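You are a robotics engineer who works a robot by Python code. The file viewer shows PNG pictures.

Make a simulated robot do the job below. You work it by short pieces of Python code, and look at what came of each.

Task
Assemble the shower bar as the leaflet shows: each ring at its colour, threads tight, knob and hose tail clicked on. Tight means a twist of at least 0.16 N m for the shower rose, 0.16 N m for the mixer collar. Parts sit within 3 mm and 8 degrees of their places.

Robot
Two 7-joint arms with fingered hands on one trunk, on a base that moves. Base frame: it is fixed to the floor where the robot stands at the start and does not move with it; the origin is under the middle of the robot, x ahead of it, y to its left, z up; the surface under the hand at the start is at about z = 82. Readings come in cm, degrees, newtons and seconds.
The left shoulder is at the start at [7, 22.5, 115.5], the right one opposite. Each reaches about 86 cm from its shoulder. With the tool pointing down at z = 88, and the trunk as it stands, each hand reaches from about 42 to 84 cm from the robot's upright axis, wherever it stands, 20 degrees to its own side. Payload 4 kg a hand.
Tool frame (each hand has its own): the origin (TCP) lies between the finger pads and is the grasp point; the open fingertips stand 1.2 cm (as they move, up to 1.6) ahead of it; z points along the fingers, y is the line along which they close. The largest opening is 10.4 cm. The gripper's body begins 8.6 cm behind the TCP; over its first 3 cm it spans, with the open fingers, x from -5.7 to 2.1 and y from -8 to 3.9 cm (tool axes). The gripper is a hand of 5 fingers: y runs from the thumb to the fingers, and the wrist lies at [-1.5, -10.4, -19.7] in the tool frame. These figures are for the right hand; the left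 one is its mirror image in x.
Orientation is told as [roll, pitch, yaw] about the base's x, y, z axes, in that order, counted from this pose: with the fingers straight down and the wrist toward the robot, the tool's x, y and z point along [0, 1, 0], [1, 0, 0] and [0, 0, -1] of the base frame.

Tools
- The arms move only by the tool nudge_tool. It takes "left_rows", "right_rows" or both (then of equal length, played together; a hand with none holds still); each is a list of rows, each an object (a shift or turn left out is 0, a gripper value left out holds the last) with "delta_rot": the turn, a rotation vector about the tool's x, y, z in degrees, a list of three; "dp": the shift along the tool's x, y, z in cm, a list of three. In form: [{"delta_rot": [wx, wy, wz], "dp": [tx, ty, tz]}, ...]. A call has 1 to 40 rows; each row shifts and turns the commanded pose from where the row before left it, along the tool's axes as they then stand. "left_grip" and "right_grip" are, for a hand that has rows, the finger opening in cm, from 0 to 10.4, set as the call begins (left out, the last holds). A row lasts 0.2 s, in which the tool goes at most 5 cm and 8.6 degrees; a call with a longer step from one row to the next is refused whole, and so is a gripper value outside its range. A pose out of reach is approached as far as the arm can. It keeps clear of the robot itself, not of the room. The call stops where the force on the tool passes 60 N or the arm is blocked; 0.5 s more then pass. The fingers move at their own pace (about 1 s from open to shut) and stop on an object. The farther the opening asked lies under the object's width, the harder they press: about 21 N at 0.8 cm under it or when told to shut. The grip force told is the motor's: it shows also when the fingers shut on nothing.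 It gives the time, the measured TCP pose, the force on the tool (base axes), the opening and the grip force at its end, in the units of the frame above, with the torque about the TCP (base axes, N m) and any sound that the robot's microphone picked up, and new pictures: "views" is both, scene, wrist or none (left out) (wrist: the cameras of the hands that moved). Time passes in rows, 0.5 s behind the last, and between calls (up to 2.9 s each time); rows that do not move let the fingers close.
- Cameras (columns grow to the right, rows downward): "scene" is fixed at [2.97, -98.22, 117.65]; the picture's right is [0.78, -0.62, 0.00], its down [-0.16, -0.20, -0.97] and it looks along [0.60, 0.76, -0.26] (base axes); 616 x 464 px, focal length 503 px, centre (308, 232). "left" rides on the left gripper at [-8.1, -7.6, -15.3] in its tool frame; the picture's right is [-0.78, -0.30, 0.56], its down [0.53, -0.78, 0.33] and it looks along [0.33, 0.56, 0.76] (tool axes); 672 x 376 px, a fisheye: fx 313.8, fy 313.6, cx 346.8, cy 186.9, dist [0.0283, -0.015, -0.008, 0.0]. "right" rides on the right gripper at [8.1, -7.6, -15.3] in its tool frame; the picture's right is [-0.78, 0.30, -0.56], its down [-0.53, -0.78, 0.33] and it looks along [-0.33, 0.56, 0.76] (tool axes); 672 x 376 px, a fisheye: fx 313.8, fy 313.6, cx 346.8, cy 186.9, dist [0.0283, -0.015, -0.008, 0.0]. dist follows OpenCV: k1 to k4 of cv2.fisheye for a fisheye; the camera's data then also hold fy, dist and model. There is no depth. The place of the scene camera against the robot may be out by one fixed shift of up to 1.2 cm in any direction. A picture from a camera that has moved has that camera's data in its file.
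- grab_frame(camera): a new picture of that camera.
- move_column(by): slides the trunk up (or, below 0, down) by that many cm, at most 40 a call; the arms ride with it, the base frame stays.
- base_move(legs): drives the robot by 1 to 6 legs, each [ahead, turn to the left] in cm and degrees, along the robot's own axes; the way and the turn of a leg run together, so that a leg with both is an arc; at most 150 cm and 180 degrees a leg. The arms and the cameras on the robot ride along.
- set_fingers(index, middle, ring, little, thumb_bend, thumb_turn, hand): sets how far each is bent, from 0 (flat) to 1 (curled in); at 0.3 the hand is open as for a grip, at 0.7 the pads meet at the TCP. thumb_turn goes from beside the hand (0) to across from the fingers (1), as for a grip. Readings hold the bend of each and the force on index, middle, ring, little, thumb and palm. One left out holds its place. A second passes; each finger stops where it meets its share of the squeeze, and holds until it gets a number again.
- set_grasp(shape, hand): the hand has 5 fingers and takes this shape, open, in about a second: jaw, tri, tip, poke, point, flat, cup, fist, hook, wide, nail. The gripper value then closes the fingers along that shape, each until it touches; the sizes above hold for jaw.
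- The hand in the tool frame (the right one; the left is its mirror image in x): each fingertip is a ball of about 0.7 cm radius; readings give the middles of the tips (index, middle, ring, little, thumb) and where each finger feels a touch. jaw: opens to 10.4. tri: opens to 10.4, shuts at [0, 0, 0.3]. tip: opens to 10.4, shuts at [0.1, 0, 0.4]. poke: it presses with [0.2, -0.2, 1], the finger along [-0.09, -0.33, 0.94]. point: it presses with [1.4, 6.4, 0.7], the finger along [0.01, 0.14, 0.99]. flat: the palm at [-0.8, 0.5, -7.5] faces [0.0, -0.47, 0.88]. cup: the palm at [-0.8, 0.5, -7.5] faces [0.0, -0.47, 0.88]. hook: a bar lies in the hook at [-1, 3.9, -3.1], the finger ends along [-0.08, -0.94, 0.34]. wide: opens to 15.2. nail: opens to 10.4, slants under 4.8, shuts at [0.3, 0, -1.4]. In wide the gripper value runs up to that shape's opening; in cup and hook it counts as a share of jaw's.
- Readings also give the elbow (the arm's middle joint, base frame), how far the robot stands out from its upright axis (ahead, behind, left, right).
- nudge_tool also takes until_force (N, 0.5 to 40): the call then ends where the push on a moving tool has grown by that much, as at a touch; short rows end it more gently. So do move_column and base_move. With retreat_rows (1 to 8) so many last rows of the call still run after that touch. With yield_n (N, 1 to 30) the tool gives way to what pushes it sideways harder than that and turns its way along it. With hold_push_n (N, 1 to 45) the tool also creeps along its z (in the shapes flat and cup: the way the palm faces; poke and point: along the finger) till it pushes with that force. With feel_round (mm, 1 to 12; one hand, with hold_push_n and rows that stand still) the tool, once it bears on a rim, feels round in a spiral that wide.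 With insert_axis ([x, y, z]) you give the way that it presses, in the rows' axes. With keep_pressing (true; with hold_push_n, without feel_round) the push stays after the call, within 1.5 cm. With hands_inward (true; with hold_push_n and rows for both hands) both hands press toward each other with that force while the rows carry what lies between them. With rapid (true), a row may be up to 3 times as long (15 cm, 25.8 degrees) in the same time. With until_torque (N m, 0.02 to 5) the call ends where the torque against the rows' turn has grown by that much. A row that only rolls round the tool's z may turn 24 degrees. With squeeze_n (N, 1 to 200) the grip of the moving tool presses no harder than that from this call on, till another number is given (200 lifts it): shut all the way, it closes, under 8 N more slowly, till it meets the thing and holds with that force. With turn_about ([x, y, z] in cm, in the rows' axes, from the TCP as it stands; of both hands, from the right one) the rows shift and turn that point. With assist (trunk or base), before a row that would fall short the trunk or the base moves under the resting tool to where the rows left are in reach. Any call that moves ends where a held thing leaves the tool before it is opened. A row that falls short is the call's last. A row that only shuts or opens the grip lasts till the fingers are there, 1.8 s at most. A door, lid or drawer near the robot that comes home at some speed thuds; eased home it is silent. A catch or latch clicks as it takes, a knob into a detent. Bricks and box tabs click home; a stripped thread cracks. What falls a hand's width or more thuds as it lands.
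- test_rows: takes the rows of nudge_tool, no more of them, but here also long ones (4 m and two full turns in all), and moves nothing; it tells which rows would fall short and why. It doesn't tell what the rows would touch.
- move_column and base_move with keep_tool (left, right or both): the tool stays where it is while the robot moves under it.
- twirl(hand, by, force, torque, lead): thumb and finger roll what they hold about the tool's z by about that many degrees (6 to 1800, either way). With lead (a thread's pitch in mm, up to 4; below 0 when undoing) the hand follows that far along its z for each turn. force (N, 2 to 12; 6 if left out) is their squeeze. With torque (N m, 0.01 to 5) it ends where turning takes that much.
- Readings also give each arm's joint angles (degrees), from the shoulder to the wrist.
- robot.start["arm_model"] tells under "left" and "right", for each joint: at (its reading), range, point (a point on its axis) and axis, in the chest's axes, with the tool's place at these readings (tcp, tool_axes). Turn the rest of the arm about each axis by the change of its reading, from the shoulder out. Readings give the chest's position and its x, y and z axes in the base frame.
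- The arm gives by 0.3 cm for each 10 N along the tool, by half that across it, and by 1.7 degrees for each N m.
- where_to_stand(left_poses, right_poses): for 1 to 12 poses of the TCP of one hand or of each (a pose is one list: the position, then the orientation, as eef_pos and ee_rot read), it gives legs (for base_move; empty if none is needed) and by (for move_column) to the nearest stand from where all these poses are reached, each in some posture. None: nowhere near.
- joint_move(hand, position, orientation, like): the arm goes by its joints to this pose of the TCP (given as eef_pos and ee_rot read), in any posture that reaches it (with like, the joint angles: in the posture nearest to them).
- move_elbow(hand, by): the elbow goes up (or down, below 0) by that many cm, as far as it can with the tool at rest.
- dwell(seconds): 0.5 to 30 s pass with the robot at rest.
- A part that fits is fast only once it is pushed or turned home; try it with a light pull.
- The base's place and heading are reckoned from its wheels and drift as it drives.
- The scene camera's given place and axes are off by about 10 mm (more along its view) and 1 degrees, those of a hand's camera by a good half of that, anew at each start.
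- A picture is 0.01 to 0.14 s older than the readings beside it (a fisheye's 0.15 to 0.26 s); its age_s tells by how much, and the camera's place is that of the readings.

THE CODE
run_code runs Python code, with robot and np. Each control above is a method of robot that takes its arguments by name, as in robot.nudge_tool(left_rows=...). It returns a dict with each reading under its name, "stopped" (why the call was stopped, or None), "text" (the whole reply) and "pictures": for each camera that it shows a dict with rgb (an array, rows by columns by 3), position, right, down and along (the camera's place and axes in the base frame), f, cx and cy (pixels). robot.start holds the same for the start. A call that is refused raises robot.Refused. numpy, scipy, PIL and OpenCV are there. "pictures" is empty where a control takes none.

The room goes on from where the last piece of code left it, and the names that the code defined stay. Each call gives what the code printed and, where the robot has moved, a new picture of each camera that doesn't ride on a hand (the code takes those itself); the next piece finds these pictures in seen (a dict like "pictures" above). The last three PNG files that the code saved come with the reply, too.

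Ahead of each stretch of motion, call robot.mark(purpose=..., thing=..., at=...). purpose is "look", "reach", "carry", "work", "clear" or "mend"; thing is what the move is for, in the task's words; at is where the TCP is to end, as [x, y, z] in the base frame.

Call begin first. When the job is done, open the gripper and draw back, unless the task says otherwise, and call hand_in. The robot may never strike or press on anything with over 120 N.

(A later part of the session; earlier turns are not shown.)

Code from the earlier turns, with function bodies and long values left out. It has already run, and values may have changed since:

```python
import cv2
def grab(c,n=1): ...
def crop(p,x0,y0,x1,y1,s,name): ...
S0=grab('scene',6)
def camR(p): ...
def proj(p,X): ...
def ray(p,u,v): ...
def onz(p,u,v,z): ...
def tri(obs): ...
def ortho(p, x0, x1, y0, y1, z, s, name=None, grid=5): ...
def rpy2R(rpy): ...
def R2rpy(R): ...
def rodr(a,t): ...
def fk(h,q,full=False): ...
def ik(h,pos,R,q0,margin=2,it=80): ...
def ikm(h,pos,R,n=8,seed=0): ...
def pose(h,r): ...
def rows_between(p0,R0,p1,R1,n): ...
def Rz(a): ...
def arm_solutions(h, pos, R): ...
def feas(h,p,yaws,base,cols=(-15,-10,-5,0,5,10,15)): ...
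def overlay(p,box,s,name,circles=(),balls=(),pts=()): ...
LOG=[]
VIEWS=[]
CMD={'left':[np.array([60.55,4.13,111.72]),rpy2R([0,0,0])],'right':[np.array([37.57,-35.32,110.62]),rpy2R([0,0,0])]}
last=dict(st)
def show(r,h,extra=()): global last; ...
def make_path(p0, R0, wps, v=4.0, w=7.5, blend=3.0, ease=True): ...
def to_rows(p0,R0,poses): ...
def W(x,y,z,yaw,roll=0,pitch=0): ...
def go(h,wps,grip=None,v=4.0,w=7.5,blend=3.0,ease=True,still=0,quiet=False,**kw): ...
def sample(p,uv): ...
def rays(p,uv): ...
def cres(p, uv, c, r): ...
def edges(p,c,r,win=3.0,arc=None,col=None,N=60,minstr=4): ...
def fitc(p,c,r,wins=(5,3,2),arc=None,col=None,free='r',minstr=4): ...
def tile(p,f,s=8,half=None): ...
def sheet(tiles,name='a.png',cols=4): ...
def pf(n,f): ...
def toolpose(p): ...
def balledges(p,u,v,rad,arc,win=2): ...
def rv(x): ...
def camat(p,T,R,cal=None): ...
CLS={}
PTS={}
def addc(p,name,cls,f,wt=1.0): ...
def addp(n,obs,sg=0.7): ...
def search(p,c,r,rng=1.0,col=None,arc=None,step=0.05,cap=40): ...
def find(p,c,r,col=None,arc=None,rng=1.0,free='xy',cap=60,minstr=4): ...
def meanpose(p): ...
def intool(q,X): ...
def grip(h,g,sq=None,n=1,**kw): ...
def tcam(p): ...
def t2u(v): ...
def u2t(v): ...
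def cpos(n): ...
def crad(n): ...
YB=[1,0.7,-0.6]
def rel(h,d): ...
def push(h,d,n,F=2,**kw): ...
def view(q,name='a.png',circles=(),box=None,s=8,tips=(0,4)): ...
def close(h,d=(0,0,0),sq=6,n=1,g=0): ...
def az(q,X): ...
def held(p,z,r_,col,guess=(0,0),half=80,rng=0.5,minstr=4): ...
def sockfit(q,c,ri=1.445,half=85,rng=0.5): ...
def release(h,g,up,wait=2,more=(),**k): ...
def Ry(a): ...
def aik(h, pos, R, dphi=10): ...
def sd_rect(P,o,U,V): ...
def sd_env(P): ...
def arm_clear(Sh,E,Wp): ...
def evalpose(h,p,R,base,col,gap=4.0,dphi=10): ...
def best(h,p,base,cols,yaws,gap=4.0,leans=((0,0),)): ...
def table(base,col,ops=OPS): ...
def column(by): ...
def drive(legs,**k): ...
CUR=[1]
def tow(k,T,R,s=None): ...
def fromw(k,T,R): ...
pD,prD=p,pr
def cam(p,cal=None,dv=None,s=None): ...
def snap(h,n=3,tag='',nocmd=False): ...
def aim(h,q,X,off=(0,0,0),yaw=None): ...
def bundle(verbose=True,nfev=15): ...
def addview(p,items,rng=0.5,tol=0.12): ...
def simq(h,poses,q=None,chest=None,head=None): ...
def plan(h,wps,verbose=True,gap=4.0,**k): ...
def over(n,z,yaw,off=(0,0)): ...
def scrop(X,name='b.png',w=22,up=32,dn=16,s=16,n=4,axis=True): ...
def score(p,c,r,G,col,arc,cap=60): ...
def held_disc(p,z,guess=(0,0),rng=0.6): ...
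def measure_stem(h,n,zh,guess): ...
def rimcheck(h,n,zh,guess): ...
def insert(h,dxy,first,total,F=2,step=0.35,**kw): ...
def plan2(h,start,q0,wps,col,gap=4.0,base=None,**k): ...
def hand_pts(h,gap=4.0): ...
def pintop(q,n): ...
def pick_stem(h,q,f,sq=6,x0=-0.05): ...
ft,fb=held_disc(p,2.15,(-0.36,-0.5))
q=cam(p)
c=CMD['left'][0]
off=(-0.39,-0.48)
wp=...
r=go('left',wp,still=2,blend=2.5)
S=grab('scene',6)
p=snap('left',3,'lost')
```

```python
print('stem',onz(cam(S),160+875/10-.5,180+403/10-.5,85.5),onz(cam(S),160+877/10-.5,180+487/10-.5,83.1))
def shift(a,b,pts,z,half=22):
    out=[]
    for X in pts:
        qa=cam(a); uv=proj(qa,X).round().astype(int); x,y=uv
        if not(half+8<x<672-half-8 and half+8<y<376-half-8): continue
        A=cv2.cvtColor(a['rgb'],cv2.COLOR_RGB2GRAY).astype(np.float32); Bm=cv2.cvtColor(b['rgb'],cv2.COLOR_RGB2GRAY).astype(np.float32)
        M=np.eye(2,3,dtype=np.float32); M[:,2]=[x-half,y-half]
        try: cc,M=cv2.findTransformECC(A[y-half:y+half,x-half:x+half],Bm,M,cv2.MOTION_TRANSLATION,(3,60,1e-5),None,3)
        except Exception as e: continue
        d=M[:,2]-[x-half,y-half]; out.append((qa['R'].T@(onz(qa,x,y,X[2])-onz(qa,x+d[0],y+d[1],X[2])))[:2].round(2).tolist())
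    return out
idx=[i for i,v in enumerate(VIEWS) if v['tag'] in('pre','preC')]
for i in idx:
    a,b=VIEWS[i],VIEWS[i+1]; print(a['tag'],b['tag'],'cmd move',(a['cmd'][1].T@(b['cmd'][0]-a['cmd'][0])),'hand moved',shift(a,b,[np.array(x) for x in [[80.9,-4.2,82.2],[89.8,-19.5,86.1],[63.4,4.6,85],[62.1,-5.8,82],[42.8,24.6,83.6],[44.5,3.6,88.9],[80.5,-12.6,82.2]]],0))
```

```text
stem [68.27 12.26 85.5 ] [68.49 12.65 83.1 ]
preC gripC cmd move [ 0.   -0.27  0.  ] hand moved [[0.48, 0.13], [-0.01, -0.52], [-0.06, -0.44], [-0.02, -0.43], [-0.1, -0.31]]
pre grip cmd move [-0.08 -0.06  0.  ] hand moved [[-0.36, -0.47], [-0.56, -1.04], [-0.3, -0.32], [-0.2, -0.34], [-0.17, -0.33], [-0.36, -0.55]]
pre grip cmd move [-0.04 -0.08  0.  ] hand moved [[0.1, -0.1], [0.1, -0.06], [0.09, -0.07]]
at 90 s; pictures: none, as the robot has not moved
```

```python
robot.mark(purpose='mend',thing='stem',at=[68.4,12.4,85.2])
c=CMD['left'][0]
wp=[W(c[0]+0.5,c[1]+3,95,-84),W(56,-4,95.5,-72),W(66,10,93,-65),W(68.4,12.4,89.5,-65)]
_=plan('left',wp,gap=2.6)
r=go('left',wp,grip=2.4,still=2)
p=snap('left',3,'hoverD2'); q=cam(p)
f=find(q,[68.4,12.4,83.1],1.4,[1,1,1],rng=1.5); pf('disc',f); print('in tool',intool(q,f['c']),r['left_fingertips'])
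overlay(q,(0,0,672,376),2,'a.png',circles=[(f['c'],1.4),(cpos('collar'),2.8),(PTS['tail'],0.7),(cpos('rose3'),2.38)])
```

```text
rows 18 err 0.00 arm clear 14.6@0 hand 6.2@12 pt10 margin j4 8 end q [ 77.  75. -94.  87. 123. -55. -69.] elbow [ 36.  27. 118.] | every row is in reach
t 95.3 stopped: None | eef_pos=[68.83, 12.75, 89.29] ee_rot=[0.1, -0.2, -65.2] ft_force=[0.4, 0.7, 0.5] torque=[-0.03, 0.01, -0.04] finger_gap=2.42 grasp_force=0.1 finger forces=[0.0, 0.2, 0.1, 0.0, 0.1, 0.0] elbow=[36.39, 27.37, 117.76] joint angles=[74.4, 74.4, -91.3, 86.6, 122.7, -54.7, -69.3]
   > left joints allow a turn about the tool's z of: [130.0, -200.0]
disc [68.2  12.38 83.1 ] r 1.400 51/54 rms 0.24
in tool [-0.32 -0.2   6.27] [[-0.01, 1.88, 0.38], [0.95, -0.43, -4.75], [2.51, -0.72, -5.49], [3.67, -0.93, -6.2], [-0.02, -1.97, 0.27]]
at 95 s; pictures: scene, a.png
```

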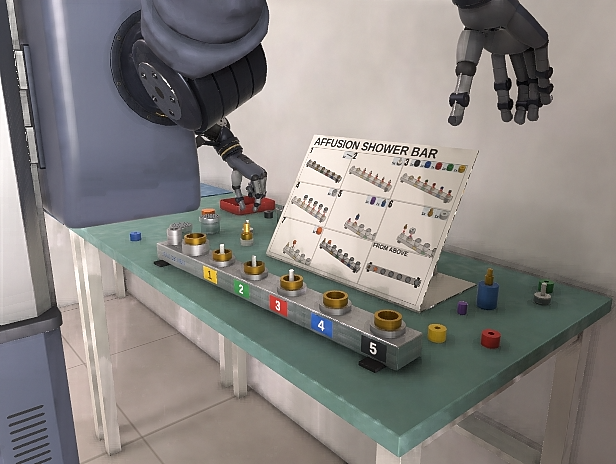

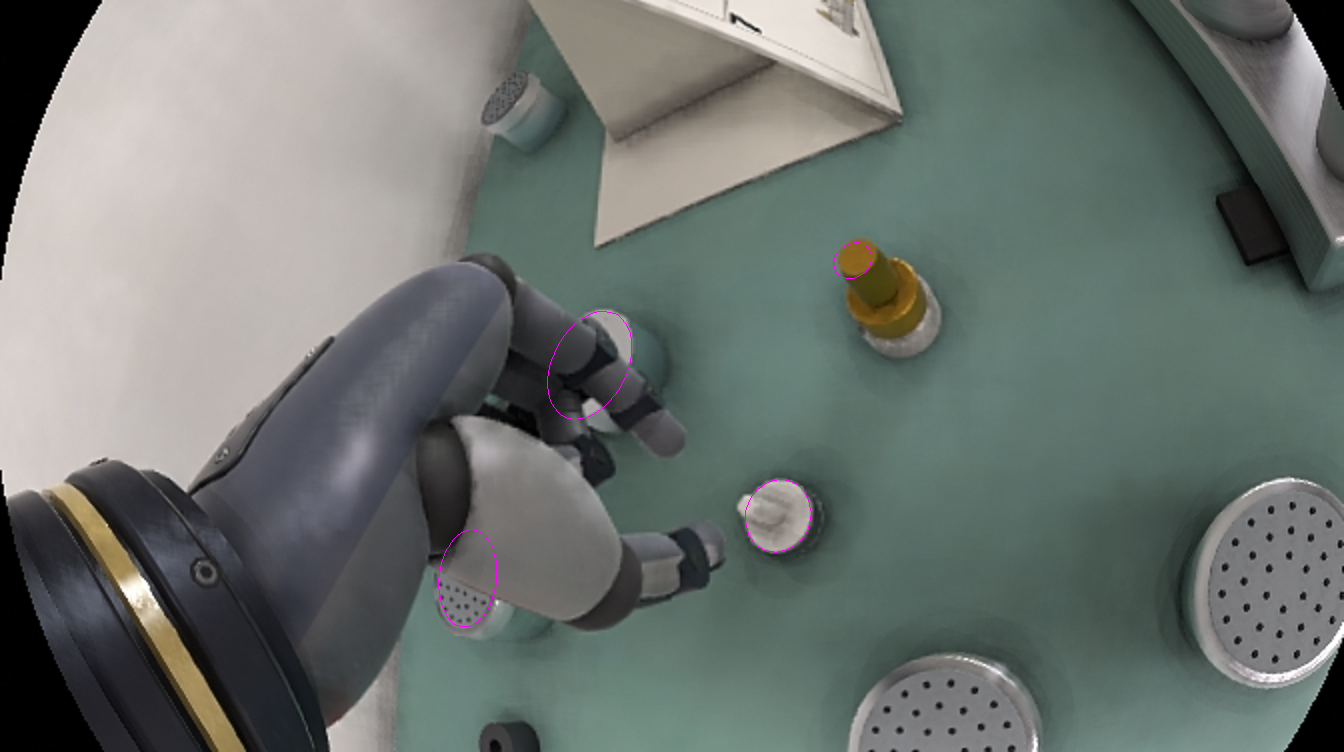

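```python
def nud(h,d,still=2):
    r=robot.nudge_tool(**{h+'_rows':[{'dp':[float(x) for x in d]}]+[{'dp':[0,0,0]}]*still}); CMD[h][0]=CMD[h][0]+CMD[h][1]@np.array(d,float); last.update({k:v for k,v in r.items() if k!='pictures'}); print('nudged',np.round(d,2),r['stopped']); return r
def pick_stem(h,q,f,sq=4,x0=-0.02,g=0.45):
    tp,R=aim(h,q,[*f['c'][:2],CLS['disc'][0]+2.13],(x0,-0.1,0))
    go(h,[(tp+[0,0,2],R),(tp,R)],v=2,blend=1,still=2)
    for it in range(3):
        p=snap(h,4,'pre'); q=cam(p)
        f=find(q,f['c'],1.4,[1,1,1],rng=0.6); t=intool(q,f['c'])
        fp=find(q,[*f['c'][:2],f['c'][2]+2.38],0.39,[1,1,1],rng=0.25); t2=intool(q,fp['c']); print('disc',t,'pin',t2,f['n'])
        e=(t[:2]+t2[:2])/2-[x0,-0.1]
        if f['n']<25 or np.abs(e).max()>0.5 or np.abs(t[:2]-t2[:2]).max()>0.2:
            view(q,circles=[(f['c'],1.4),(fp['c'],0.39)]); raise RuntimeError('not centred')
        if abs(e[0])<0.08 and abs(e[1])<0.22: break
        nud(h,(*e,0))
    r=robot.nudge_tool(**{h+'_rows':[{'dp':[0,0,0]}],h+'_grip':g},squeeze_n=sq); show(r,h,['fingertips','touch'])
    p=snap(h,3,'grip'); ft,fb=held_disc(p,t[2],(x0,-0.12)); print('held',ft['t'],fb['t'])
    q=cam(p); view(q,circles=[(q['T']+q['R']@ft['t'],1.4)],s=6); return ft['t']
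HELD=pick_stem('left',q,f)
```

```text
t 96.5 stopped: None | eef_pos=[68.59, 12.74, 85.33] ee_rot=[0.1, -0.1, -65.2] ft_force=[0.6, -0.4, -0.1] torque=[-0.02, -0.01, -0.04] finger_gap=2.42 grasp_force=0.0 finger forces=[0.0, 0.0, 0.0, 0.0, 0.0, 0.0] elbow=[36.99, 26.82, 116.88] joint angles=[69.3, 72.7, -91.5, 84.3, 124.3, -50.7, -73.5]
   > left joints allow a turn about the tool's z of: [130.0, -30.0]
disc [-0.02 -0.08  2.23] pin [-0.07 -0.15 -0.15] 37
t 98.0 stopped: None | eef_pos=[68.59, 12.76, 85.34] ee_rot=[0.1, -0.1, -65.2] ft_force=[0.4, 0.4, 0.2] torque=[0.0, 0.0, 0.01] finger_gap=0.68 grasp_force=4.4 finger forces=[3.0, 0.0, 0.1, 0.0, 3.1, 0.0] elbow=[36.99, 26.82, 116.88] joint angles=[69.3, 72.7, -91.5, 84.3, 124.3, -50.7, -73.5] fingertips=[[-0.09, 0.93, 0.28], [0.92, -0.35, -5.21], [2.5, -0.67, -5.98], [3.59, -0.73, -6.62], [0.01, -1.04, 0.29]] touch=[[-0.24, 0.42, 0.41], None, None, None, [-0.19, -0.41, 0.33]]
   > left joints allow a turn about the tool's z of: [130.0, -30.0]
held [-0.13 -0.04  2.23] [-0.14 -0.02  3.28]
at 98 s; pictures: scene, a.png
```

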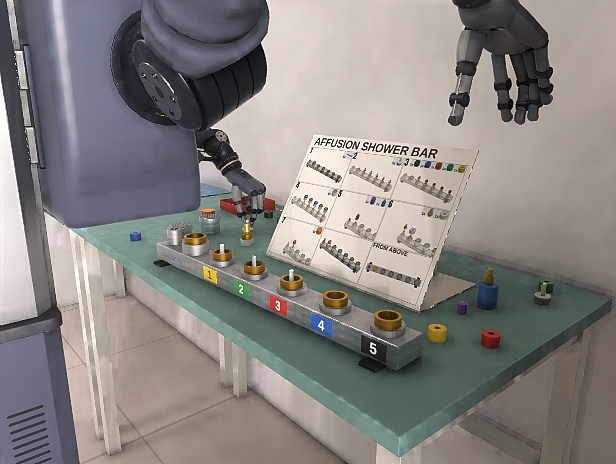

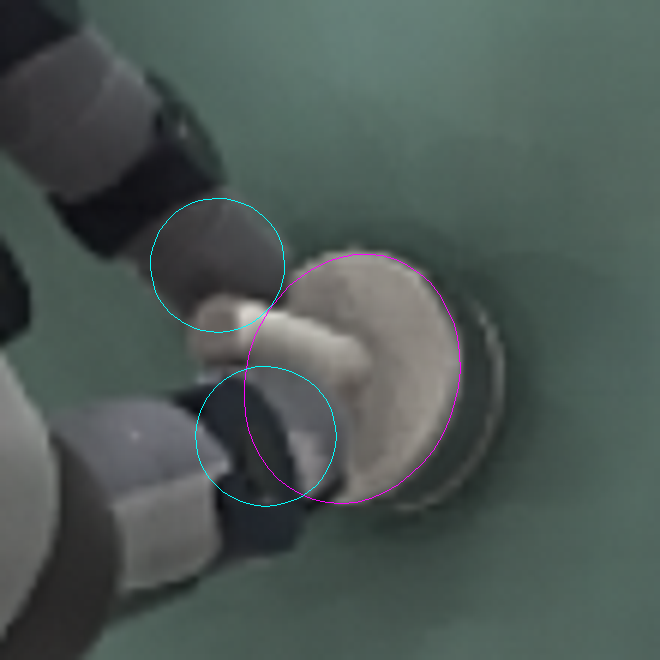

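```python
robot.mark(purpose='carry',thing='stem',at=[49.9,-44,89.3])
c=CMD['left'][0]; off=(-0.13,-0.03)
wp=[W(c[0],c[1],92.5,-65),W(55,-4,95,-75),over('S4',95.5,-85,off),over('S4',92.4,-85,off)]
r=go('left',wp,still=2,blend=2.5); print(r['left_fingertips'],r.get('left_touch'))
e,zs=measure_stem('left','S4',2.23,off)
```

```text
t 102.5 stopped: None | eef_pos=[50.04, -43.55, 92.45] ee_rot=[-0.2, 0.2, -85.3] ft_force=[1.1, -0.3, -0.1] torque=[-0.01, 0.02, 0.01] finger_gap=0.77 grasp_force=4.2 finger forces=[3.1, 0.0, 0.0, 0.1, 3.2, 0.1] elbow=[58.57, -3.23, 113.24] joint angles=[77.6, 4.9, -95.8, 112.7, 59.3, -55.1, 28.4]
   > left joints allow a turn about the tool's z of: [110.0, -90.0]
[[-0.09, 0.93, 0.28], [0.86, -0.35, -5.48], [2.52, -0.48, -6.21], [3.69, -0.62, -6.82], [-0.04, -0.96, 0.25]] [[-0.24, 0.43, 0.29], None, None, None, [-0.22, -0.37, 0.28]]
S4 [ 49.97 -44.19  87.95] r 1.445 27/27 rms 0.17
disc [-0.14 -0.05  2.23] [-0.11 -0.05  3.28] 23 21 socket [-0.01  0.11  4.4 ] map [-0.09 -0.02  4.4 ] => move [0.11 0.17]
at 103 s; pictures: scene, a.png, b.png
```

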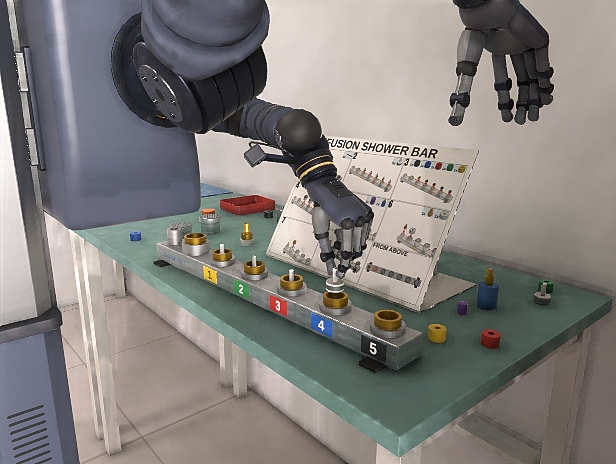

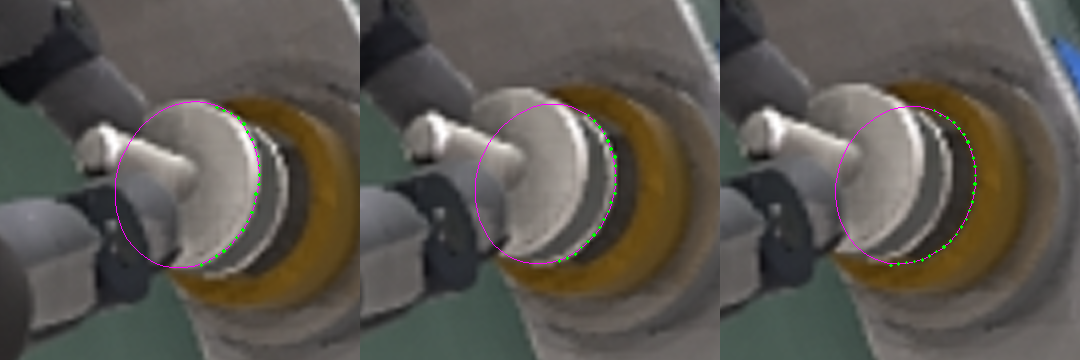

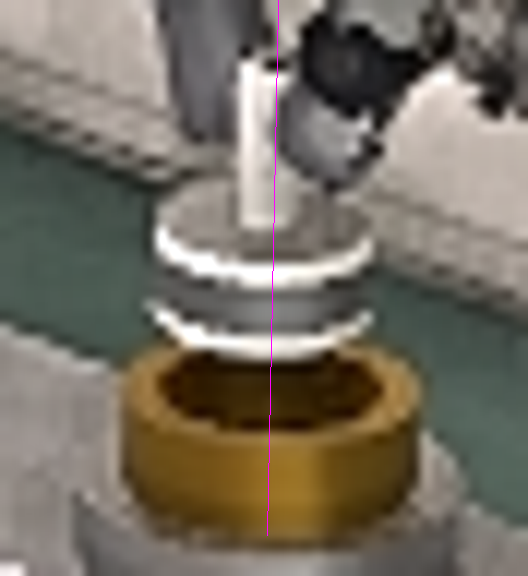

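```python
r=insert('left',(0.07,0.13),0.7,zs-1.4,F=1.8,step=0.3)
p=snap('left',2,'inS4',True); view(cam(p),'a.png',s=6); scrop(cpos('S4'),s=12)
```

```text
t 104.9 stopped: None | eef_pos=[50.53, -43.72, 89.32] ee_rot=[-0.2, 0.2, -85.3] ft_force=[0.1, -0.3, 0.6] torque=[-0.02, 0.04, -0.04] finger_gap=0.73 grasp_force=4.1 finger forces=[2.8, 0.0, 0.0, 0.0, 3.1, 0.1] elbow=[58.26, -2.99, 111.7] joint angles=[74.5, 4.8, -98.2, 110.2, 56.3, -52.9, 27.1] touch=[[-0.19, 0.34, 0.32], None, None, None, [-0.14, -0.3, 0.3]]
   > left joints allow a turn about the tool's z of: [110.0, -90.0]
went down 3.0 of 3.0
at 105 s; pictures: scene, a.png, b.png
```

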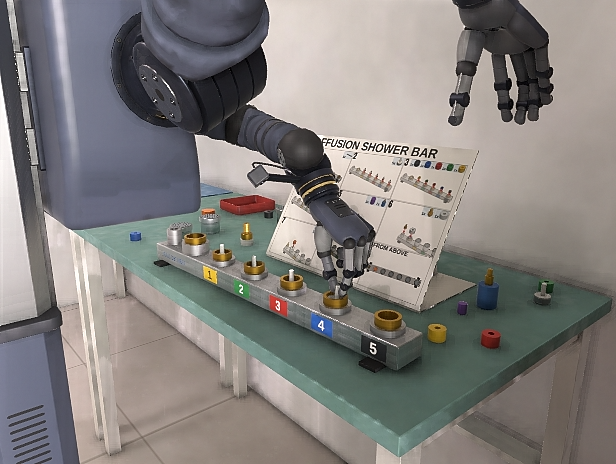

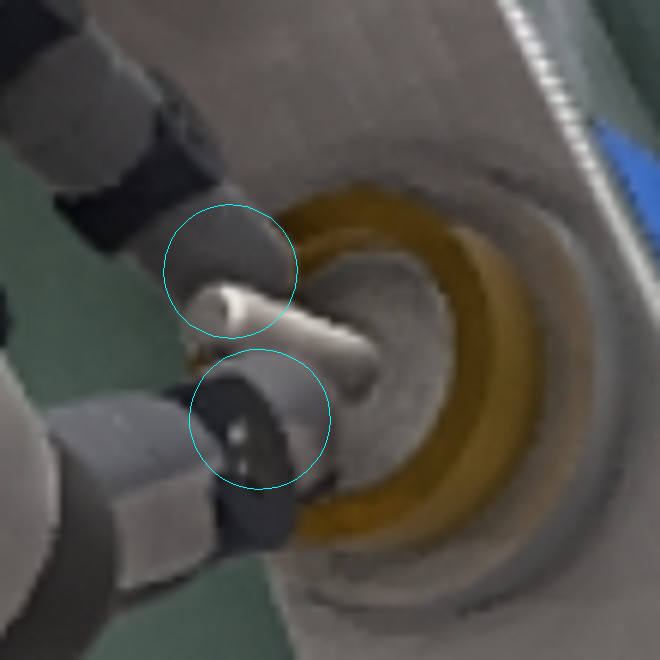

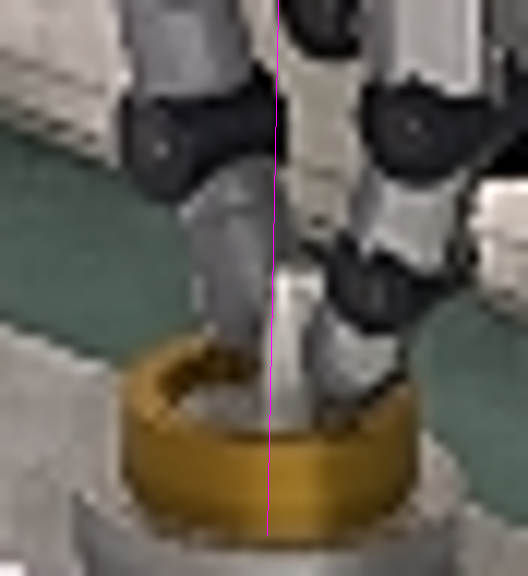

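```python
robot.mark(purpose='clear',thing='stem',at=(CMD['left'][0]+[0,0,5.5]).tolist())
r=release('left',2.4,5.5,wait=3)
p=snap('left',3,'aboveS4'); q=cam(p); sheet([pintop(q,'S4')])
tiles=[]; addview(p,[('S4',YB),('S5',YB)])
qp=cam(prD); print('E',onz(qp,267.5,147.8,83.1),'green',onz(qp,271.5,121,83.67),'purple',onz(qp,206,188,83.7),'cart',tri([(qp,231,156.5),(cam(S0),350+770/5.5-.5,250+103/5.5-.5)]))
print(CMD['right'][0],R2rpy(CMD['right'][1]))
def chain(h,wps,start=None):
    rows=to_rows(*(start or CMD[h]),wps); print(robot.test_rows(**{h+'_rows':rows})['text'].split('\n')[0])
wpE=[W(76,-62,100,20),W(87,-57.9,90,30),W(87,-57.9,85.2,30)]
qE=plan2('right',CMD['right'],last['right_joint angles'],wpE,5,2.6)
for yaw in (60,80,100):
    w2=[W(86,-58,94,30),W(66,-58,95,(30+yaw)/2),over('S5',95,yaw),over('S5',89.3,yaw)]
    print(yaw,end=' '); plan2('right',wpE[-1],qE,w2,5,1); chain('right',wpE+w2)
```

```text
t 107.3 stopped: None | eef_pos=[50.17, -43.7, 94.82] ee_rot=[-0.2, 0.1, -85.3] ft_force=[0.3, -0.9, 0.7] torque=[-0.01, 0.01, -0.03] finger_gap=2.46 grasp_force=0.1 finger forces=[0.1, 0.0, 0.0, 0.0, 0.0, 0.0] elbow=[59.01, -3.25, 114.92] joint angles=[80.2, 4.5, -93.3, 113.0, 63.0, -56.6, 28.1]
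   > left joints allow a turn about the tool's z of: [110.0, -90.0]
S4 [ 49.89 -44.01  87.95] pin top [ 49.89 -44.01  89.37]
+ aboveS4 S4 [ 49.89 -44.01  87.95] r 1.925 42/47 rms 0.30
+ aboveS4 S5 [ 51.04 -53.93  87.95] r 1.889 40/48 rms 0.31
E [ 86.76 -58.07  83.1 ] green [ 92.81 -55.58  83.67] purple [ 71.4  -52.08  83.7 ] cart (array([ 77.01, -52.95,  88.92]), [array([ 0.61, -0.1 ]), array([-0.62,  0.13])])
[ 57.15 -62.14 115.57] [0.   0.   0.54]
rows 13 err 4.88 arm clear 12.3@12 hand 5.0@11 pt10 margin j1 0 end q [-66. 147.  18.  81. 164.  -6. -43.] elbow [ 53. -67. 130.]
60 rows 14 err 3.38 arm clear 12.4@0 hand 5.2@0 pt10 margin j1 0 end q [-27. 120. -19. 136. 137.  -1. -66.] elbow [ 36. -78. 134.]
every row is in reach
80 rows 14 err 3.38 arm clear 12.4@0 hand 5.2@0 pt10 margin j1 0 end q [-28. 112. -10. 130. 131. -24. -75.] elbow [ 34. -80. 130.]
every row is in reach
100 rows 15 err 3.40 arm clear 12.4@0 hand 5.2@0 pt10 margin j1 0 end q [-41. 110.   8. 125. 131. -40. -88.] elbow [ 36. -81. 128.]
every row is in reach
at 107 s; pictures: scene, a.png
```

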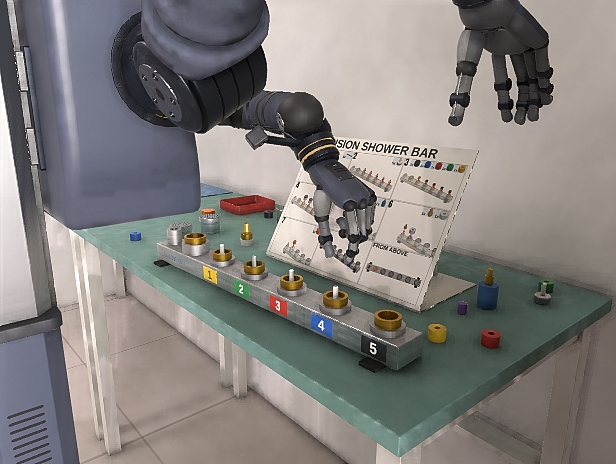

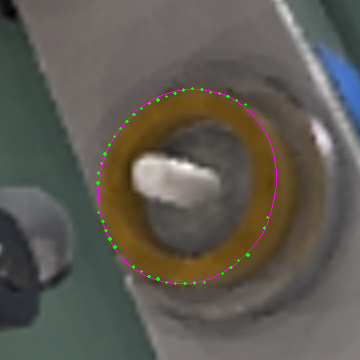

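```python
def chestw(): 
    ch,Rb=tow(CUR[0],np.array(last['chest position'],float),Rz(last['robot x, y, heading'][2])); return ch,Rb
def jsim(h,q0,q1,n=12,gap=10):
    ch,Rb=chestw(); hp,hr=hand_pts(h,gap)
    for t in np.linspace(0,1,n+1):
        T,Rt,pts,axs=fk(h,np.array(q0)*(1-t)+np.array(q1)*t,True); T=ch+Rb@T; Rt=Rb@Rt
        print('%.2f'%t,T.round(0),R2rpy(Rt).round(0),'elbow',(ch+Rb@pts[3]).round(0),'clear %.1f'%(sd_env(T+hp@Rt.T).min(0)-hr).min())
ch,Rb=chestw(); tg=W(86.8,-58.1,94,30)
Q,E,Wp,mg=aik('right',Rb.T@(tg[0]-ch),Rb.T@tg[1],15)
for a,b in zip(Q,E):
    if a[5]<0: print(a.round(0),(ch+Rb@b).round(0))
```

```text
[ 47.  18.   3.  70.  33. -88. -34.] [ 51. -60. 101.]
[ 47.  26.  -9.  70.  45. -83. -27.] [ 50. -64. 102.]
[ 50.  34. -23.  70.  56. -76. -21.] [ 49. -67. 104.]
[ 55.  41. -39.  70.  67. -68. -17.] [ 49. -70. 107.]
[ 64.  47. -57.  70.  78. -60. -14.] [ 49. -72. 111.]
[ 76.  50. -79.  70.  89. -51. -13.] [ 49. -73. 116.]
[  89.   50. -101.   70.  102.  -42.  -14.] [ 49. -73. 120.]
[ 100.   47. -122.   70.  118.  -34.  -19.] [ 50. -72. 124.]
[ 109.   41. -141.   70.  139.  -27.  -30.] [ 51. -70. 128.]
[ 109.   -5.  140.   70.  -85.  -54. -100.] [ 58. -48. 130.]
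[103. -11. 127.  70. -74. -63. -98.] [ 59. -45. 127.]
[ 95. -15. 112.  70. -63. -71. -95.] [ 59. -43. 123.]
[ 87. -17.  98.  70. -52. -78. -90.] [ 58. -41. 119.]
[ 78. -17.  83.  70. -41. -85. -84.] [ 58. -41. 114.]
[ 69. -15.  68.  70. -29. -90. -76.] [ 57. -43. 110.]
[ 62. -11.  54.  70. -17. -94. -68.] [ 56. -45. 106.]
[ 56.  -5.  40.  70.  -4. -95. -60.] [ 55. -48. 104.]
[ 51.   2.  28.  70.   9. -95. -51.] [ 53. -51. 101.]
[ 48.   9.  15.  70.  21. -93. -42.] [ 52. -55. 101.]
at 107 s; pictures: none, as the robot has not moved
```

```python
qlike=[76,50,-79,70,89,-51,-13]
jsim('right',last['right_joint angles'],qlike,8)
qE=plan2('right',tg,qlike,[W(86.8,-58.1,85.2,30)],5,2.6)
for yaw in (60,80,100):
    w2=[W(86,-58,94,30),W(66,-58,95,(30+yaw)/2),over('S5',95,yaw),over('S5',89.3,yaw)]
    print(yaw,end=' '); qq=plan2('right',W(86.8,-58.1,85.2,30),qE,w2,5,1)
c=CMD['left'][0]
for yaw in (-40,0,30): _=plan('left',[W(50,-20,97,-75),W(46,10,96,(yaw-60)/2),W(42.8,24.6,90,yaw),W(42.8,24.6,83.6,yaw)])
```

```text
0.00 [ 57. -62. 116.] [0. 0. 1.] elbow [ 18. -76. 139.] clear 23.4
0.12 [ 61. -66. 115.] [ 6. -4.  0.] elbow [ 20. -79. 134.] clear 23.8
0.25 [ 64. -68. 114.] [11. -6.  0.] elbow [ 22. -81. 129.] clear 23.9
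0.38 [ 68. -70. 110.] [14. -7.  1.] elbow [ 25. -82. 124.] clear 23.2
0.50 [ 72. -70. 107.] [15. -7.  4.] elbow [ 29. -83. 121.] clear 19.2
0.62 [ 76. -68. 102.] [14. -6.  9.] elbow [ 34. -82. 118.] clear 15.0
0.75 [ 80. -65.  99.] [12. -5. 15.] elbow [ 39. -80. 116.] clear 10.9
0.88 [ 83. -62.  96.] [ 7. -3. 22.] elbow [ 44. -77. 115.] clear 7.2
1.00 [ 87. -58.  94.] [-0.  0. 30.] elbow [ 49. -73. 116.] clear 4.0
rows 4 err 0.02 arm clear 10.8@3 hand 5.2@0 pt10 margin j4 62 end q [ 68.  47. -80.  64.  90. -42. -18.] elbow [ 49. -72. 112.]
60 rows 14 err 0.00 arm clear 12.9@0 hand 5.4@0 pt10 margin j4 5 end q [ 61.  96. -90. 136.  86. -33. -26.] elbow [ 26. -83. 121.]
80 rows 14 err 0.00 arm clear 12.9@0 hand 5.4@0 pt10 margin j4 12 end q [ 60.  91. -86. 130. 105. -44. -56.] elbow [ 28. -83. 120.]
100 rows 15 err 0.00 arm clear 12.9@0 hand 5.4@0 pt10 margin j4 17 end q [ 60.  85. -82. 125. 112. -58. -74.] elbow [ 31. -82. 118.]
rows 21 err 1.81 arm clear 9.2@20 hand 15.7@8 pt10 margin j4 0 end q [  59.  114. -108.  105.  152.  -33. -101.] elbow [ 16.  26. 126.] | left hand would fall short: row 7, 8, 9, 10, 11, 12 (row 7: joint 4 at its end (1 is at the shoulder); short by 1.0 cm and 1.0 degrees; another posture of the arm reaches the last pose; with assist the robot looks for a place from which the rows are in reach)
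rows 21 err 2.82 arm clear 9.2@20 hand 15.6@8 pt10 margin j4 0 end q [-44.  24.  56. 119.  67. -69. -31.] elbow [ 6. 10. 99.] | left hand would fall short: row 7, 8, 9, 10, 11, 12 (row 7: joint 4 at its end (1 is at the shoulder); short by 1.1 cm and 1.0 degrees; another posture of the arm reaches the last pose; with assist the robot looks for a place from which the rows are in reach)
rows 23 err 3.69 arm clear 9.2@22 hand 15.6@8 pt10 margin j4 0 end q [-40.  16.  53. 128.  40. -70.   3.] elbow [ 7.  6. 96.] | left hand would fall short: row 7, 8, 9, 10, 11 (row 7: joint 4 at its end (1 is at the shoulder); short by 1.9 cm and 2.0 degrees; another posture of the arm reaches the last pose; with assist the robot looks for a place from which the rows are in reach)
at 107 s; pictures: scene
```

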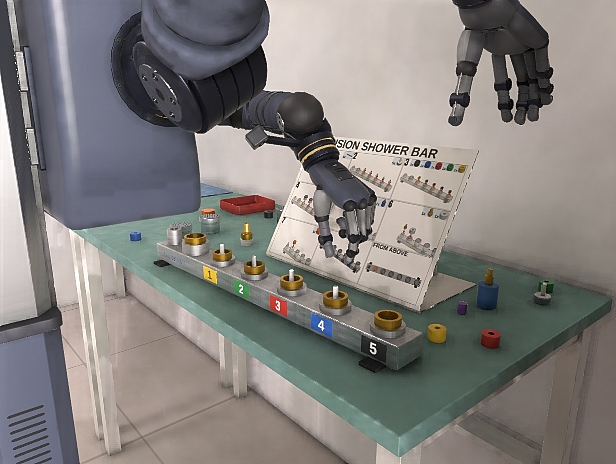

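```python
cb=cpos('black')
robot.mark(purpose='clear',thing='black ring',at=[cb[0],cb[1],91])
wp=[W(55,-6,96,-70),W(70,16,95,-45),W(cb[0],cb[1],91,-25)]
_=plan('left',wp)
r=go('left',wp)
robot.mark(purpose='reach',thing='stem',at=[86.8,-58.1,85.2])
r=robot.set_grasp(shape='tip',hand='right'); show(r,'right',['fingertips'])
def jmove(h,tg,like):
    T,R=fromw(CUR[0],*tg); r=robot.joint_move(hand=h,position=T.tolist(),orientation=R2rpy(R).tolist(),like=list(like)); show(r,h); CMD[h]=[tg[0].copy(),tg[1].copy()]; return r
r=jmove('right',tg,qlike)
r=go('right',[W(86.8,-58.1,89.5,30)],grip=2.4,still=3,v=2.5); print(r['right_fingertips'])
p=snap('right',4,'hoverE'); q=cam(p)
f=find(q,[86.8,-58.1,83.1],1.4,[1,1,1],rng=1.0); pf('disc',f); print('in tool',intool(q,f['c']),q['T'],CMD['right'][0])
overlay(q,(0,0,672,376),2,'a.png',circles=[(f['c'],1.4),([92.81,-55.58,83.67],1.34),([71.4,-52.08,83.7],0.7)],balls=[(q['T']+q['R']@np.array(q['tips'][i]),0.7) for i in (0,4)])
view(q,'b.png',box=(250,185,380,295))
```

```text
rows 22 err 0.01 arm clear 15.0@0 hand 6.3@21 pt10 margin j4 6 end q [ 80.  59. -93.  50. 121. -49. -47.] elbow [ 44.  23. 117.] | every row is in reach
t 112.2 stopped: None | eef_pos=[83.32, 24.18, 90.94] ee_rot=[-0.2, -0.2, -25.3] ft_force=[0.0, 0.4, -0.3] torque=[0.04, 0.0, -0.01] finger_gap=2.46 grasp_force=0.1 finger forces=[0.0, 0.0, 0.0, 0.1, 0.0, 0.0] elbow=[44.74, 22.96, 117.04] joint angles=[79.1, 58.3, -91.2, 49.3, 119.5, -49.9, -47.0]
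   > left joints allow a turn about the tool's z of: [20.0, -140.0]
t 113.1 stopped: None | eef_pos=[57.19, -61.71, 115.54] ee_rot=[0.0, 0.0, 0.4] ft_force=[1.0, 0.0, 0.5] torque=[0.0, 0.01, 0.0] finger_gap=9.77 grasp_force=0.1 finger forces=[0.1, 0.0, 0.0, 0.1, 0.1, 0.0] elbow=[18.42, -75.52, 138.65] joint angles=[30.2, 127.9, -15.0, 133.6, 107.0, -49.4, 34.4] fingertips=[[-0.02, 5.82, 0.25], [-0.89, -0.3, -4.32], [-2.54, -0.72, -5.23], [-3.52, -0.87, -5.49], [0.04, -5.93, 0.23]]
t 116.4 stopped: None | eef_pos=[87.08, -57.72, 93.95] ee_rot=[0.0, 0.2, 29.8] ft_force=[-0.5, -0.7, -0.4] torque=[-0.01, 0.0, 0.01] finger_gap=9.77 grasp_force=0.1 finger forces=[0.1, 0.0, 0.0, 0.1, 0.0, 0.0] elbow=[48.41, -72.58, 114.7] joint angles=[74.0, 49.7, -75.1, 70.3, 87.1, -52.7, -12.7]
t 118.5 stopped: None | eef_pos=[87.0, -57.74, 89.46] ee_rot=[0.1, 0.0, 29.7] ft_force=[-0.2, -0.2, 0.1] torque=[-0.01, 0.02, 0.03] finger_gap=2.85 grasp_force=15.0 finger forces=[0.1, 0.0, 0.1, 0.0, 0.0, 0.0] elbow=[48.55, -72.23, 112.86] joint angles=[69.3, 48.3, -74.9, 67.8, 86.6, -48.2, -14.9]
   > right joints allow a turn about the tool's z of: [140.0, -50.0]
[[0.11, 1.41, 0.14], [-0.92, -0.43, -4.88], [-2.5, -0.62, -5.57], [-3.56, -0.82, -6.22], [-0.06, -2.01, 0.22]]
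disc [ 86.82 -58.02  83.1 ] r 1.400 54/54 rms 0.17
in tool [0.08 0.02 6.39] [ 86.83 -58.1   89.49] [ 86.8 -58.1  89.5]
at 118 s; pictures: scene, a.png, b.png
```

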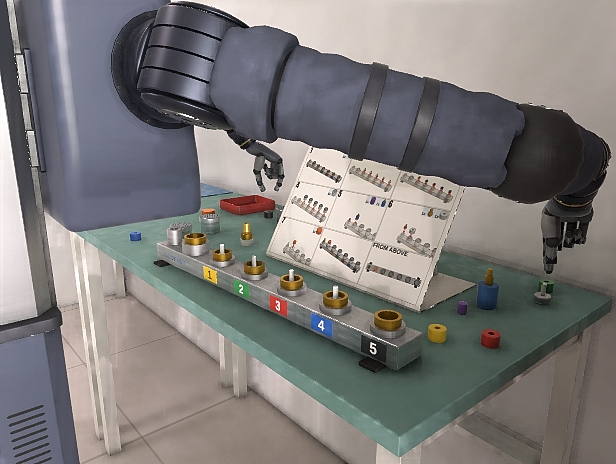

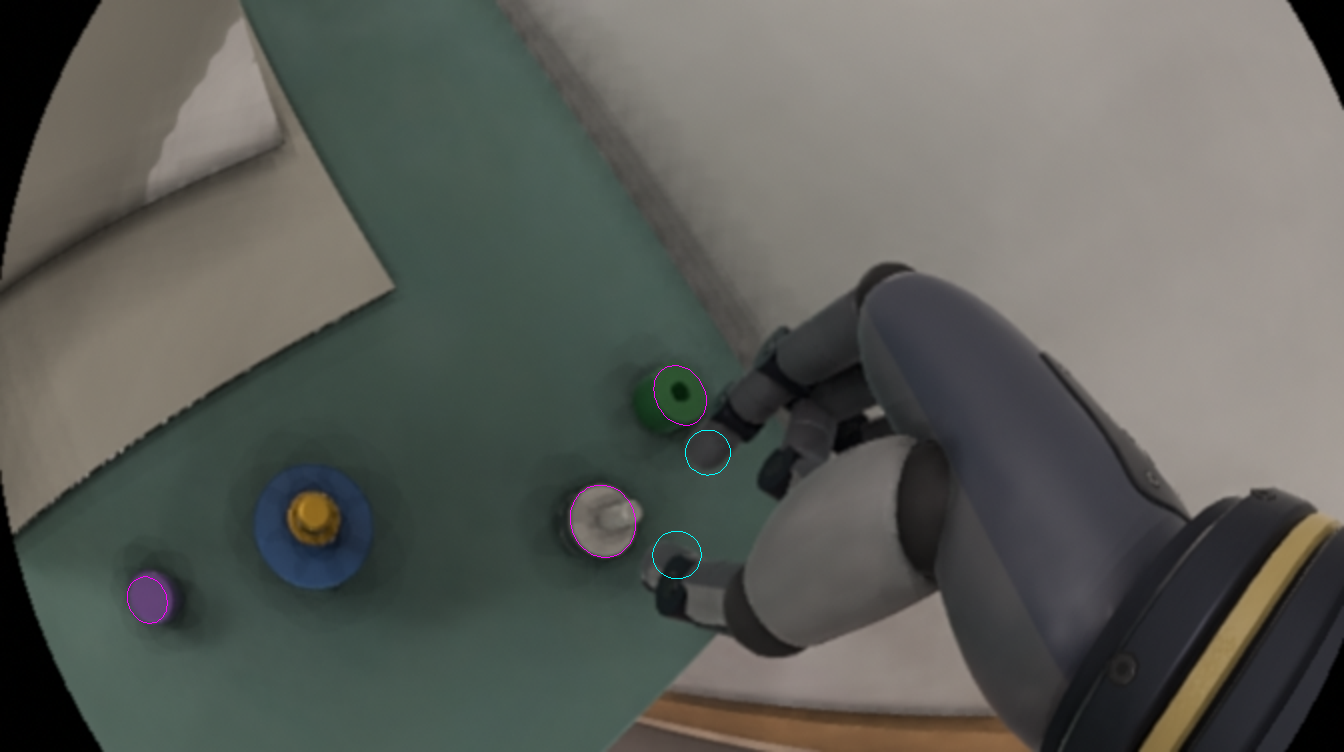

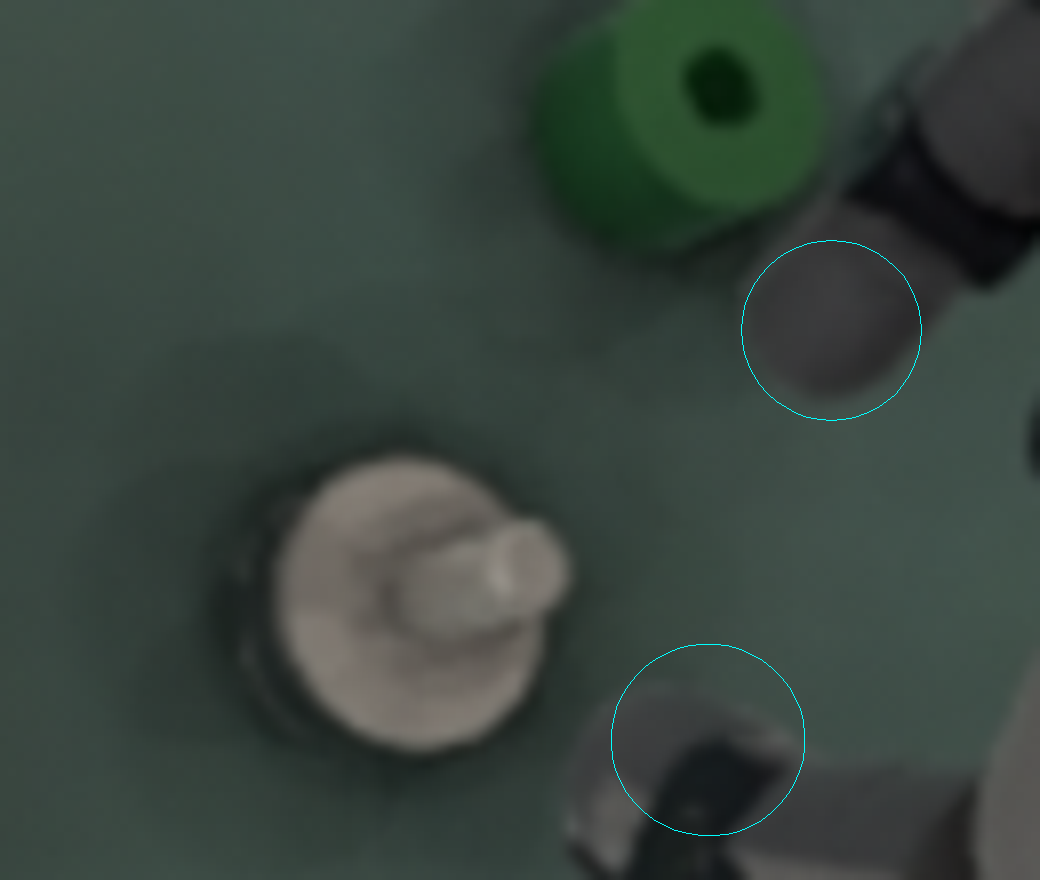

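```python
pHE=p; tiles=[]
addview(p,[('discE',[1,1,1],f['c'],1.4,'disc'),('green',[0.3,1,0.1],[92.81,-55.58,83.67],1.34,'ring'),('purple',[1,0,1],[71.4,-52.08,83.7],0.7,'purple'),('cart',[-0.3,0.2,1],[77.1,-52.9,85.9],1.8,'cart')],tol=0.25)
addp('discE',[(prD,267.5,147.8),(S0,350+1058/5.5-.5,250+250/5.5-.5)],0.7); addp('green',[(prD,271.5,121),(S0,350+1080/5.5-.5,250+175/5.5-.5)],0.7)
addp('purple',[(prD,206.2,188),(S0,350+621/5.5-.5,250+290/5.5-.5)],0.7); addp('cart',[(S0,350+762/5.5-.5,250+188/5.5-.5)],0.7)
addp('spindle',[(prD,231,156.5),(S0,350+770/5.5-.5,250+103/5.5-.5),(p,156.3,255.5)],0.7)
bundle(); sheet(tiles,'b.png')
q=cam(p); f=find(q,cpos('discE'),1.4,[1,1,1],rng=0.5)
HELD=pick_stem('right',q,f,x0=0.0)
```

```text
+ hoverE discE [ 86.82 -58.02  83.1 ] r 1.403 54/54 rms 0.16
+ hoverE green [ 92.87 -55.47  83.67] r 1.344 33/37 rms 0.20
+ hoverE purple [ 71.57 -52.08  83.7 ] r 0.766 60/60 rms 0.22
+ hoverE cart [ 77.38 -52.97  85.9 ] r 1.739 60/60 rms 0.22
left [-0.42 -0.49  0.21 -0.04 -0.05  0.01] +- [0.05 0.06 0.07 0.09 0.09 0.07]
right [ 0.19 -0.03  0.09 -0.08 -0.2   0.11] +- [0.07 0.07 0.08 0.12 0.1  0.09]
scene [-0.47  0.19  0.57 -0.91  0.41  0.49] +- [0.21 0.17 0.23 0.08 0.15 0.11]
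stance [array([-0.15, -0.52,  0.1 ])] dv [('preB2', [-0.02, -0.17, 0.0, -0.03, -0.01, 0.02])]
{'collar': [77.88, 4.88], 'collar_h': [77.88, 4.88], 'rose4': [89.89, 2.73], 'rose3': [82.9, 15.64], 'discB': [71.29, 22.98], 'discC': [70.19, 2.18], 'mix': [45.48, -4.76], 'S1': [46.54, -14.21], 'S2': [47.68, -24.17], 'S3': [48.79, -34.13], 'S4': [49.92, -44.05], 'discB2': [77.11, 25.47], 'discA': [40.52, 17.29], 'S5': [51.05, -53.98], 'blueT': [42.81, 24.65], 'inletT': [44.49, 3.67], 'yellow': [60.82, -55.2], 'red': [65.7, -61.2], 'black': [82.57, 24.08], 'discD': [88.16, -6.04], 'rose5': [90.24, -18.69], 'discE': [86.73, -57.99], 'green': [92.86, -55.46], 'purple': [71.53, -52.08], 'cart': [77.33, -52.97]}
{'collar': ([84.55, 2.8], 0.09), 'chole': ([84.54, 0.82], 0.1), 'rose': ([86.19, 2.38], 0.1), 'disc': ([83.21, 1.4], 0.1), 'mix': ([89.11, 2.24], 0.1), 'sock': ([87.94, 1.92], 0.09), 'ring': ([83.65, 1.34], 0.11), 'inlet': ([88.93, 1.59], 0.11), 'purple': ([83.76, 0.77], 0.15), 'cart': ([86.04, 1.73], 0.17)}
{'pinB': [71.24, 22.97, 85.59], 'tail': [63.41, 4.66, 87.08], 'leafBL': [62.1, -5.78, 82.03], 'leafTL': [76.97, -4.53, 108.3], 'leafTR': [80.52, -46.43, 108.31], 'spindle': [77.31, -52.93, 88.79]}
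bad circ [] bad pts [('afterdrive', 'spindle', 1.5)]
t 119.9 stopped: None | eef_pos=[86.9, -57.61, 85.23] ee_rot=[0.1, 0.0, 29.7] ft_force=[-0.5, 0.3, -0.4] torque=[0.01, 0.02, 0.01] finger_gap=2.34 grasp_force=0.0 finger forces=[0.0, 0.1, 0.0, 0.1, 0.0, 0.0] elbow=[49.04, -71.27, 110.68] joint angles=[65.2, 46.1, -74.5, 64.3, 86.5, -44.4, -17.5]
   > right joints allow a turn about the tool's z of: [130.0, -40.0]
disc [-0.06 -0.23  2.11] pin [ 0.01 -0.34 -0.27] 35
t 121.2 stopped: None | eef_pos=[86.9, -57.61, 85.21] ee_rot=[0.1, 0.0, 29.7] ft_force=[1.3, -0.8, 0.2] torque=[0.01, 0.05, 0.03] finger_gap=0.44 grasp_force=3.2 finger forces=[2.9, 0.0, 0.0, 0.0, 3.0, 0.0] elbow=[49.04, -71.27, 110.68] joint angles=[65.2, 46.1, -74.5, 64.2, 86.5, -44.3, -17.5] fingertips=[[0.04, 0.8, 0.43], [-0.88, -0.35, -5.21], [-2.53, -0.72, -5.82], [-3.6, -0.84, -6.53], [0.04, -1.05, 0.33]] touch=[[0.13, 0.37, 0.43], None, None, None, [0.1, -0.54, 0.23]]
   > right joints allow a turn about the tool's z of: [130.0, -40.0]
held [ 0.07 -0.09  2.11] [ 0.08 -0.11  3.16]
at 121 s; pictures: scene, b.png, a.png
```

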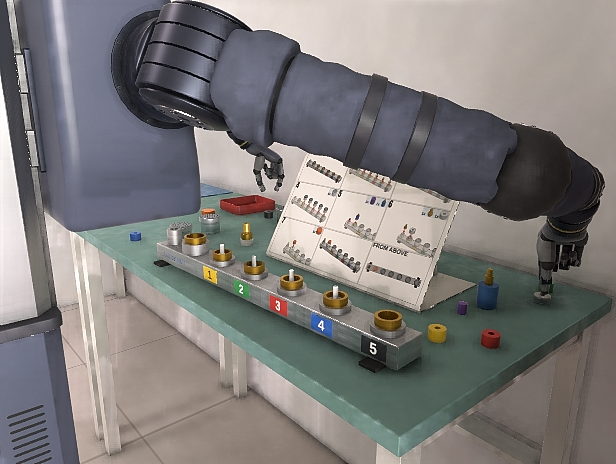

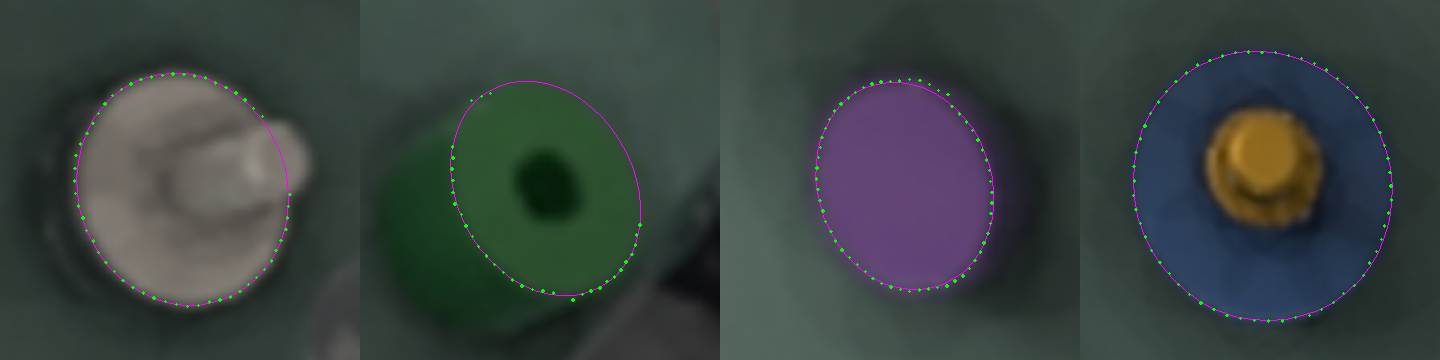

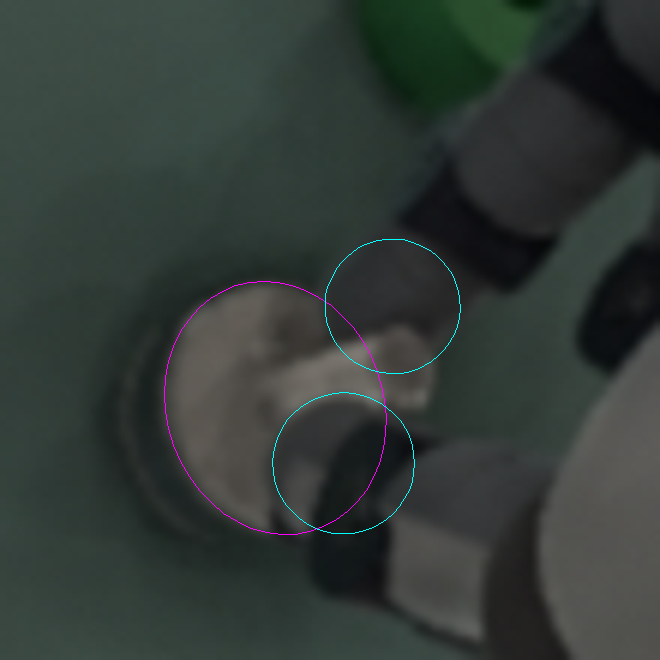

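```python
robot.mark(purpose='carry',thing='stem',at=[51,-54,89.3])
c=CMD['right'][0]; off=(0.07,-0.1)
wp=[W(c[0]-0.3,c[1],94,30),W(66,-58,95,55),over('S5',95,75,off),over('S5',92.3,75,off)]
_=plan('right',wp,gap=1)
r=go('right',wp,still=2,blend=2.5); print(r['right_fingertips'],r.get('right_touch'))
e,zs=measure_stem('right','S5',2.11,off)
```

```text
rows 13 err 0.00 arm clear 13.1@0 hand 5.2@0 pt10 margin j4 10 end q [ 57.  95. -77. 134. 105. -45. -48.] elbow [ 27. -83. 121.] | every row is in reach
t 124.7 stopped: None | eef_pos=[51.3, -53.39, 92.3] ee_rot=[-0.1, 0.0, 74.9] ft_force=[0.4, 0.8, 0.2] torque=[0.02, -0.02, -0.01] finger_gap=0.33 grasp_force=2.0 finger forces=[2.9, 0.0, 0.0, 0.0, 2.9, 0.0] elbow=[26.32, -81.92, 121.14] joint angles=[54.6, 94.6, -74.9, 133.7, 105.5, -44.9, -48.2]
   > right joints allow a turn about the tool's z of: [30.0, -190.0]
[[0.07, 0.84, 0.37], [-0.82, -0.31, -5.28], [-2.46, -0.67, -5.97], [-3.56, -0.62, -6.53], [0.04, -1.05, 0.33]] [[0.1, 0.26, 0.53], None, None, None, [0.11, -0.37, 0.34]]
S5 [ 51.06 -53.94  87.94] r 1.445 28/28 rms 0.14
disc [ 0.12 -0.14  2.11] [ 0.09 -0.14  3.16] 21 20 socket [ 0.08 -0.09  4.41] map [ 0.08 -0.14  4.41] => move [-0.02  0.05]
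at 125 s; pictures: scene, a.png, b.png
```

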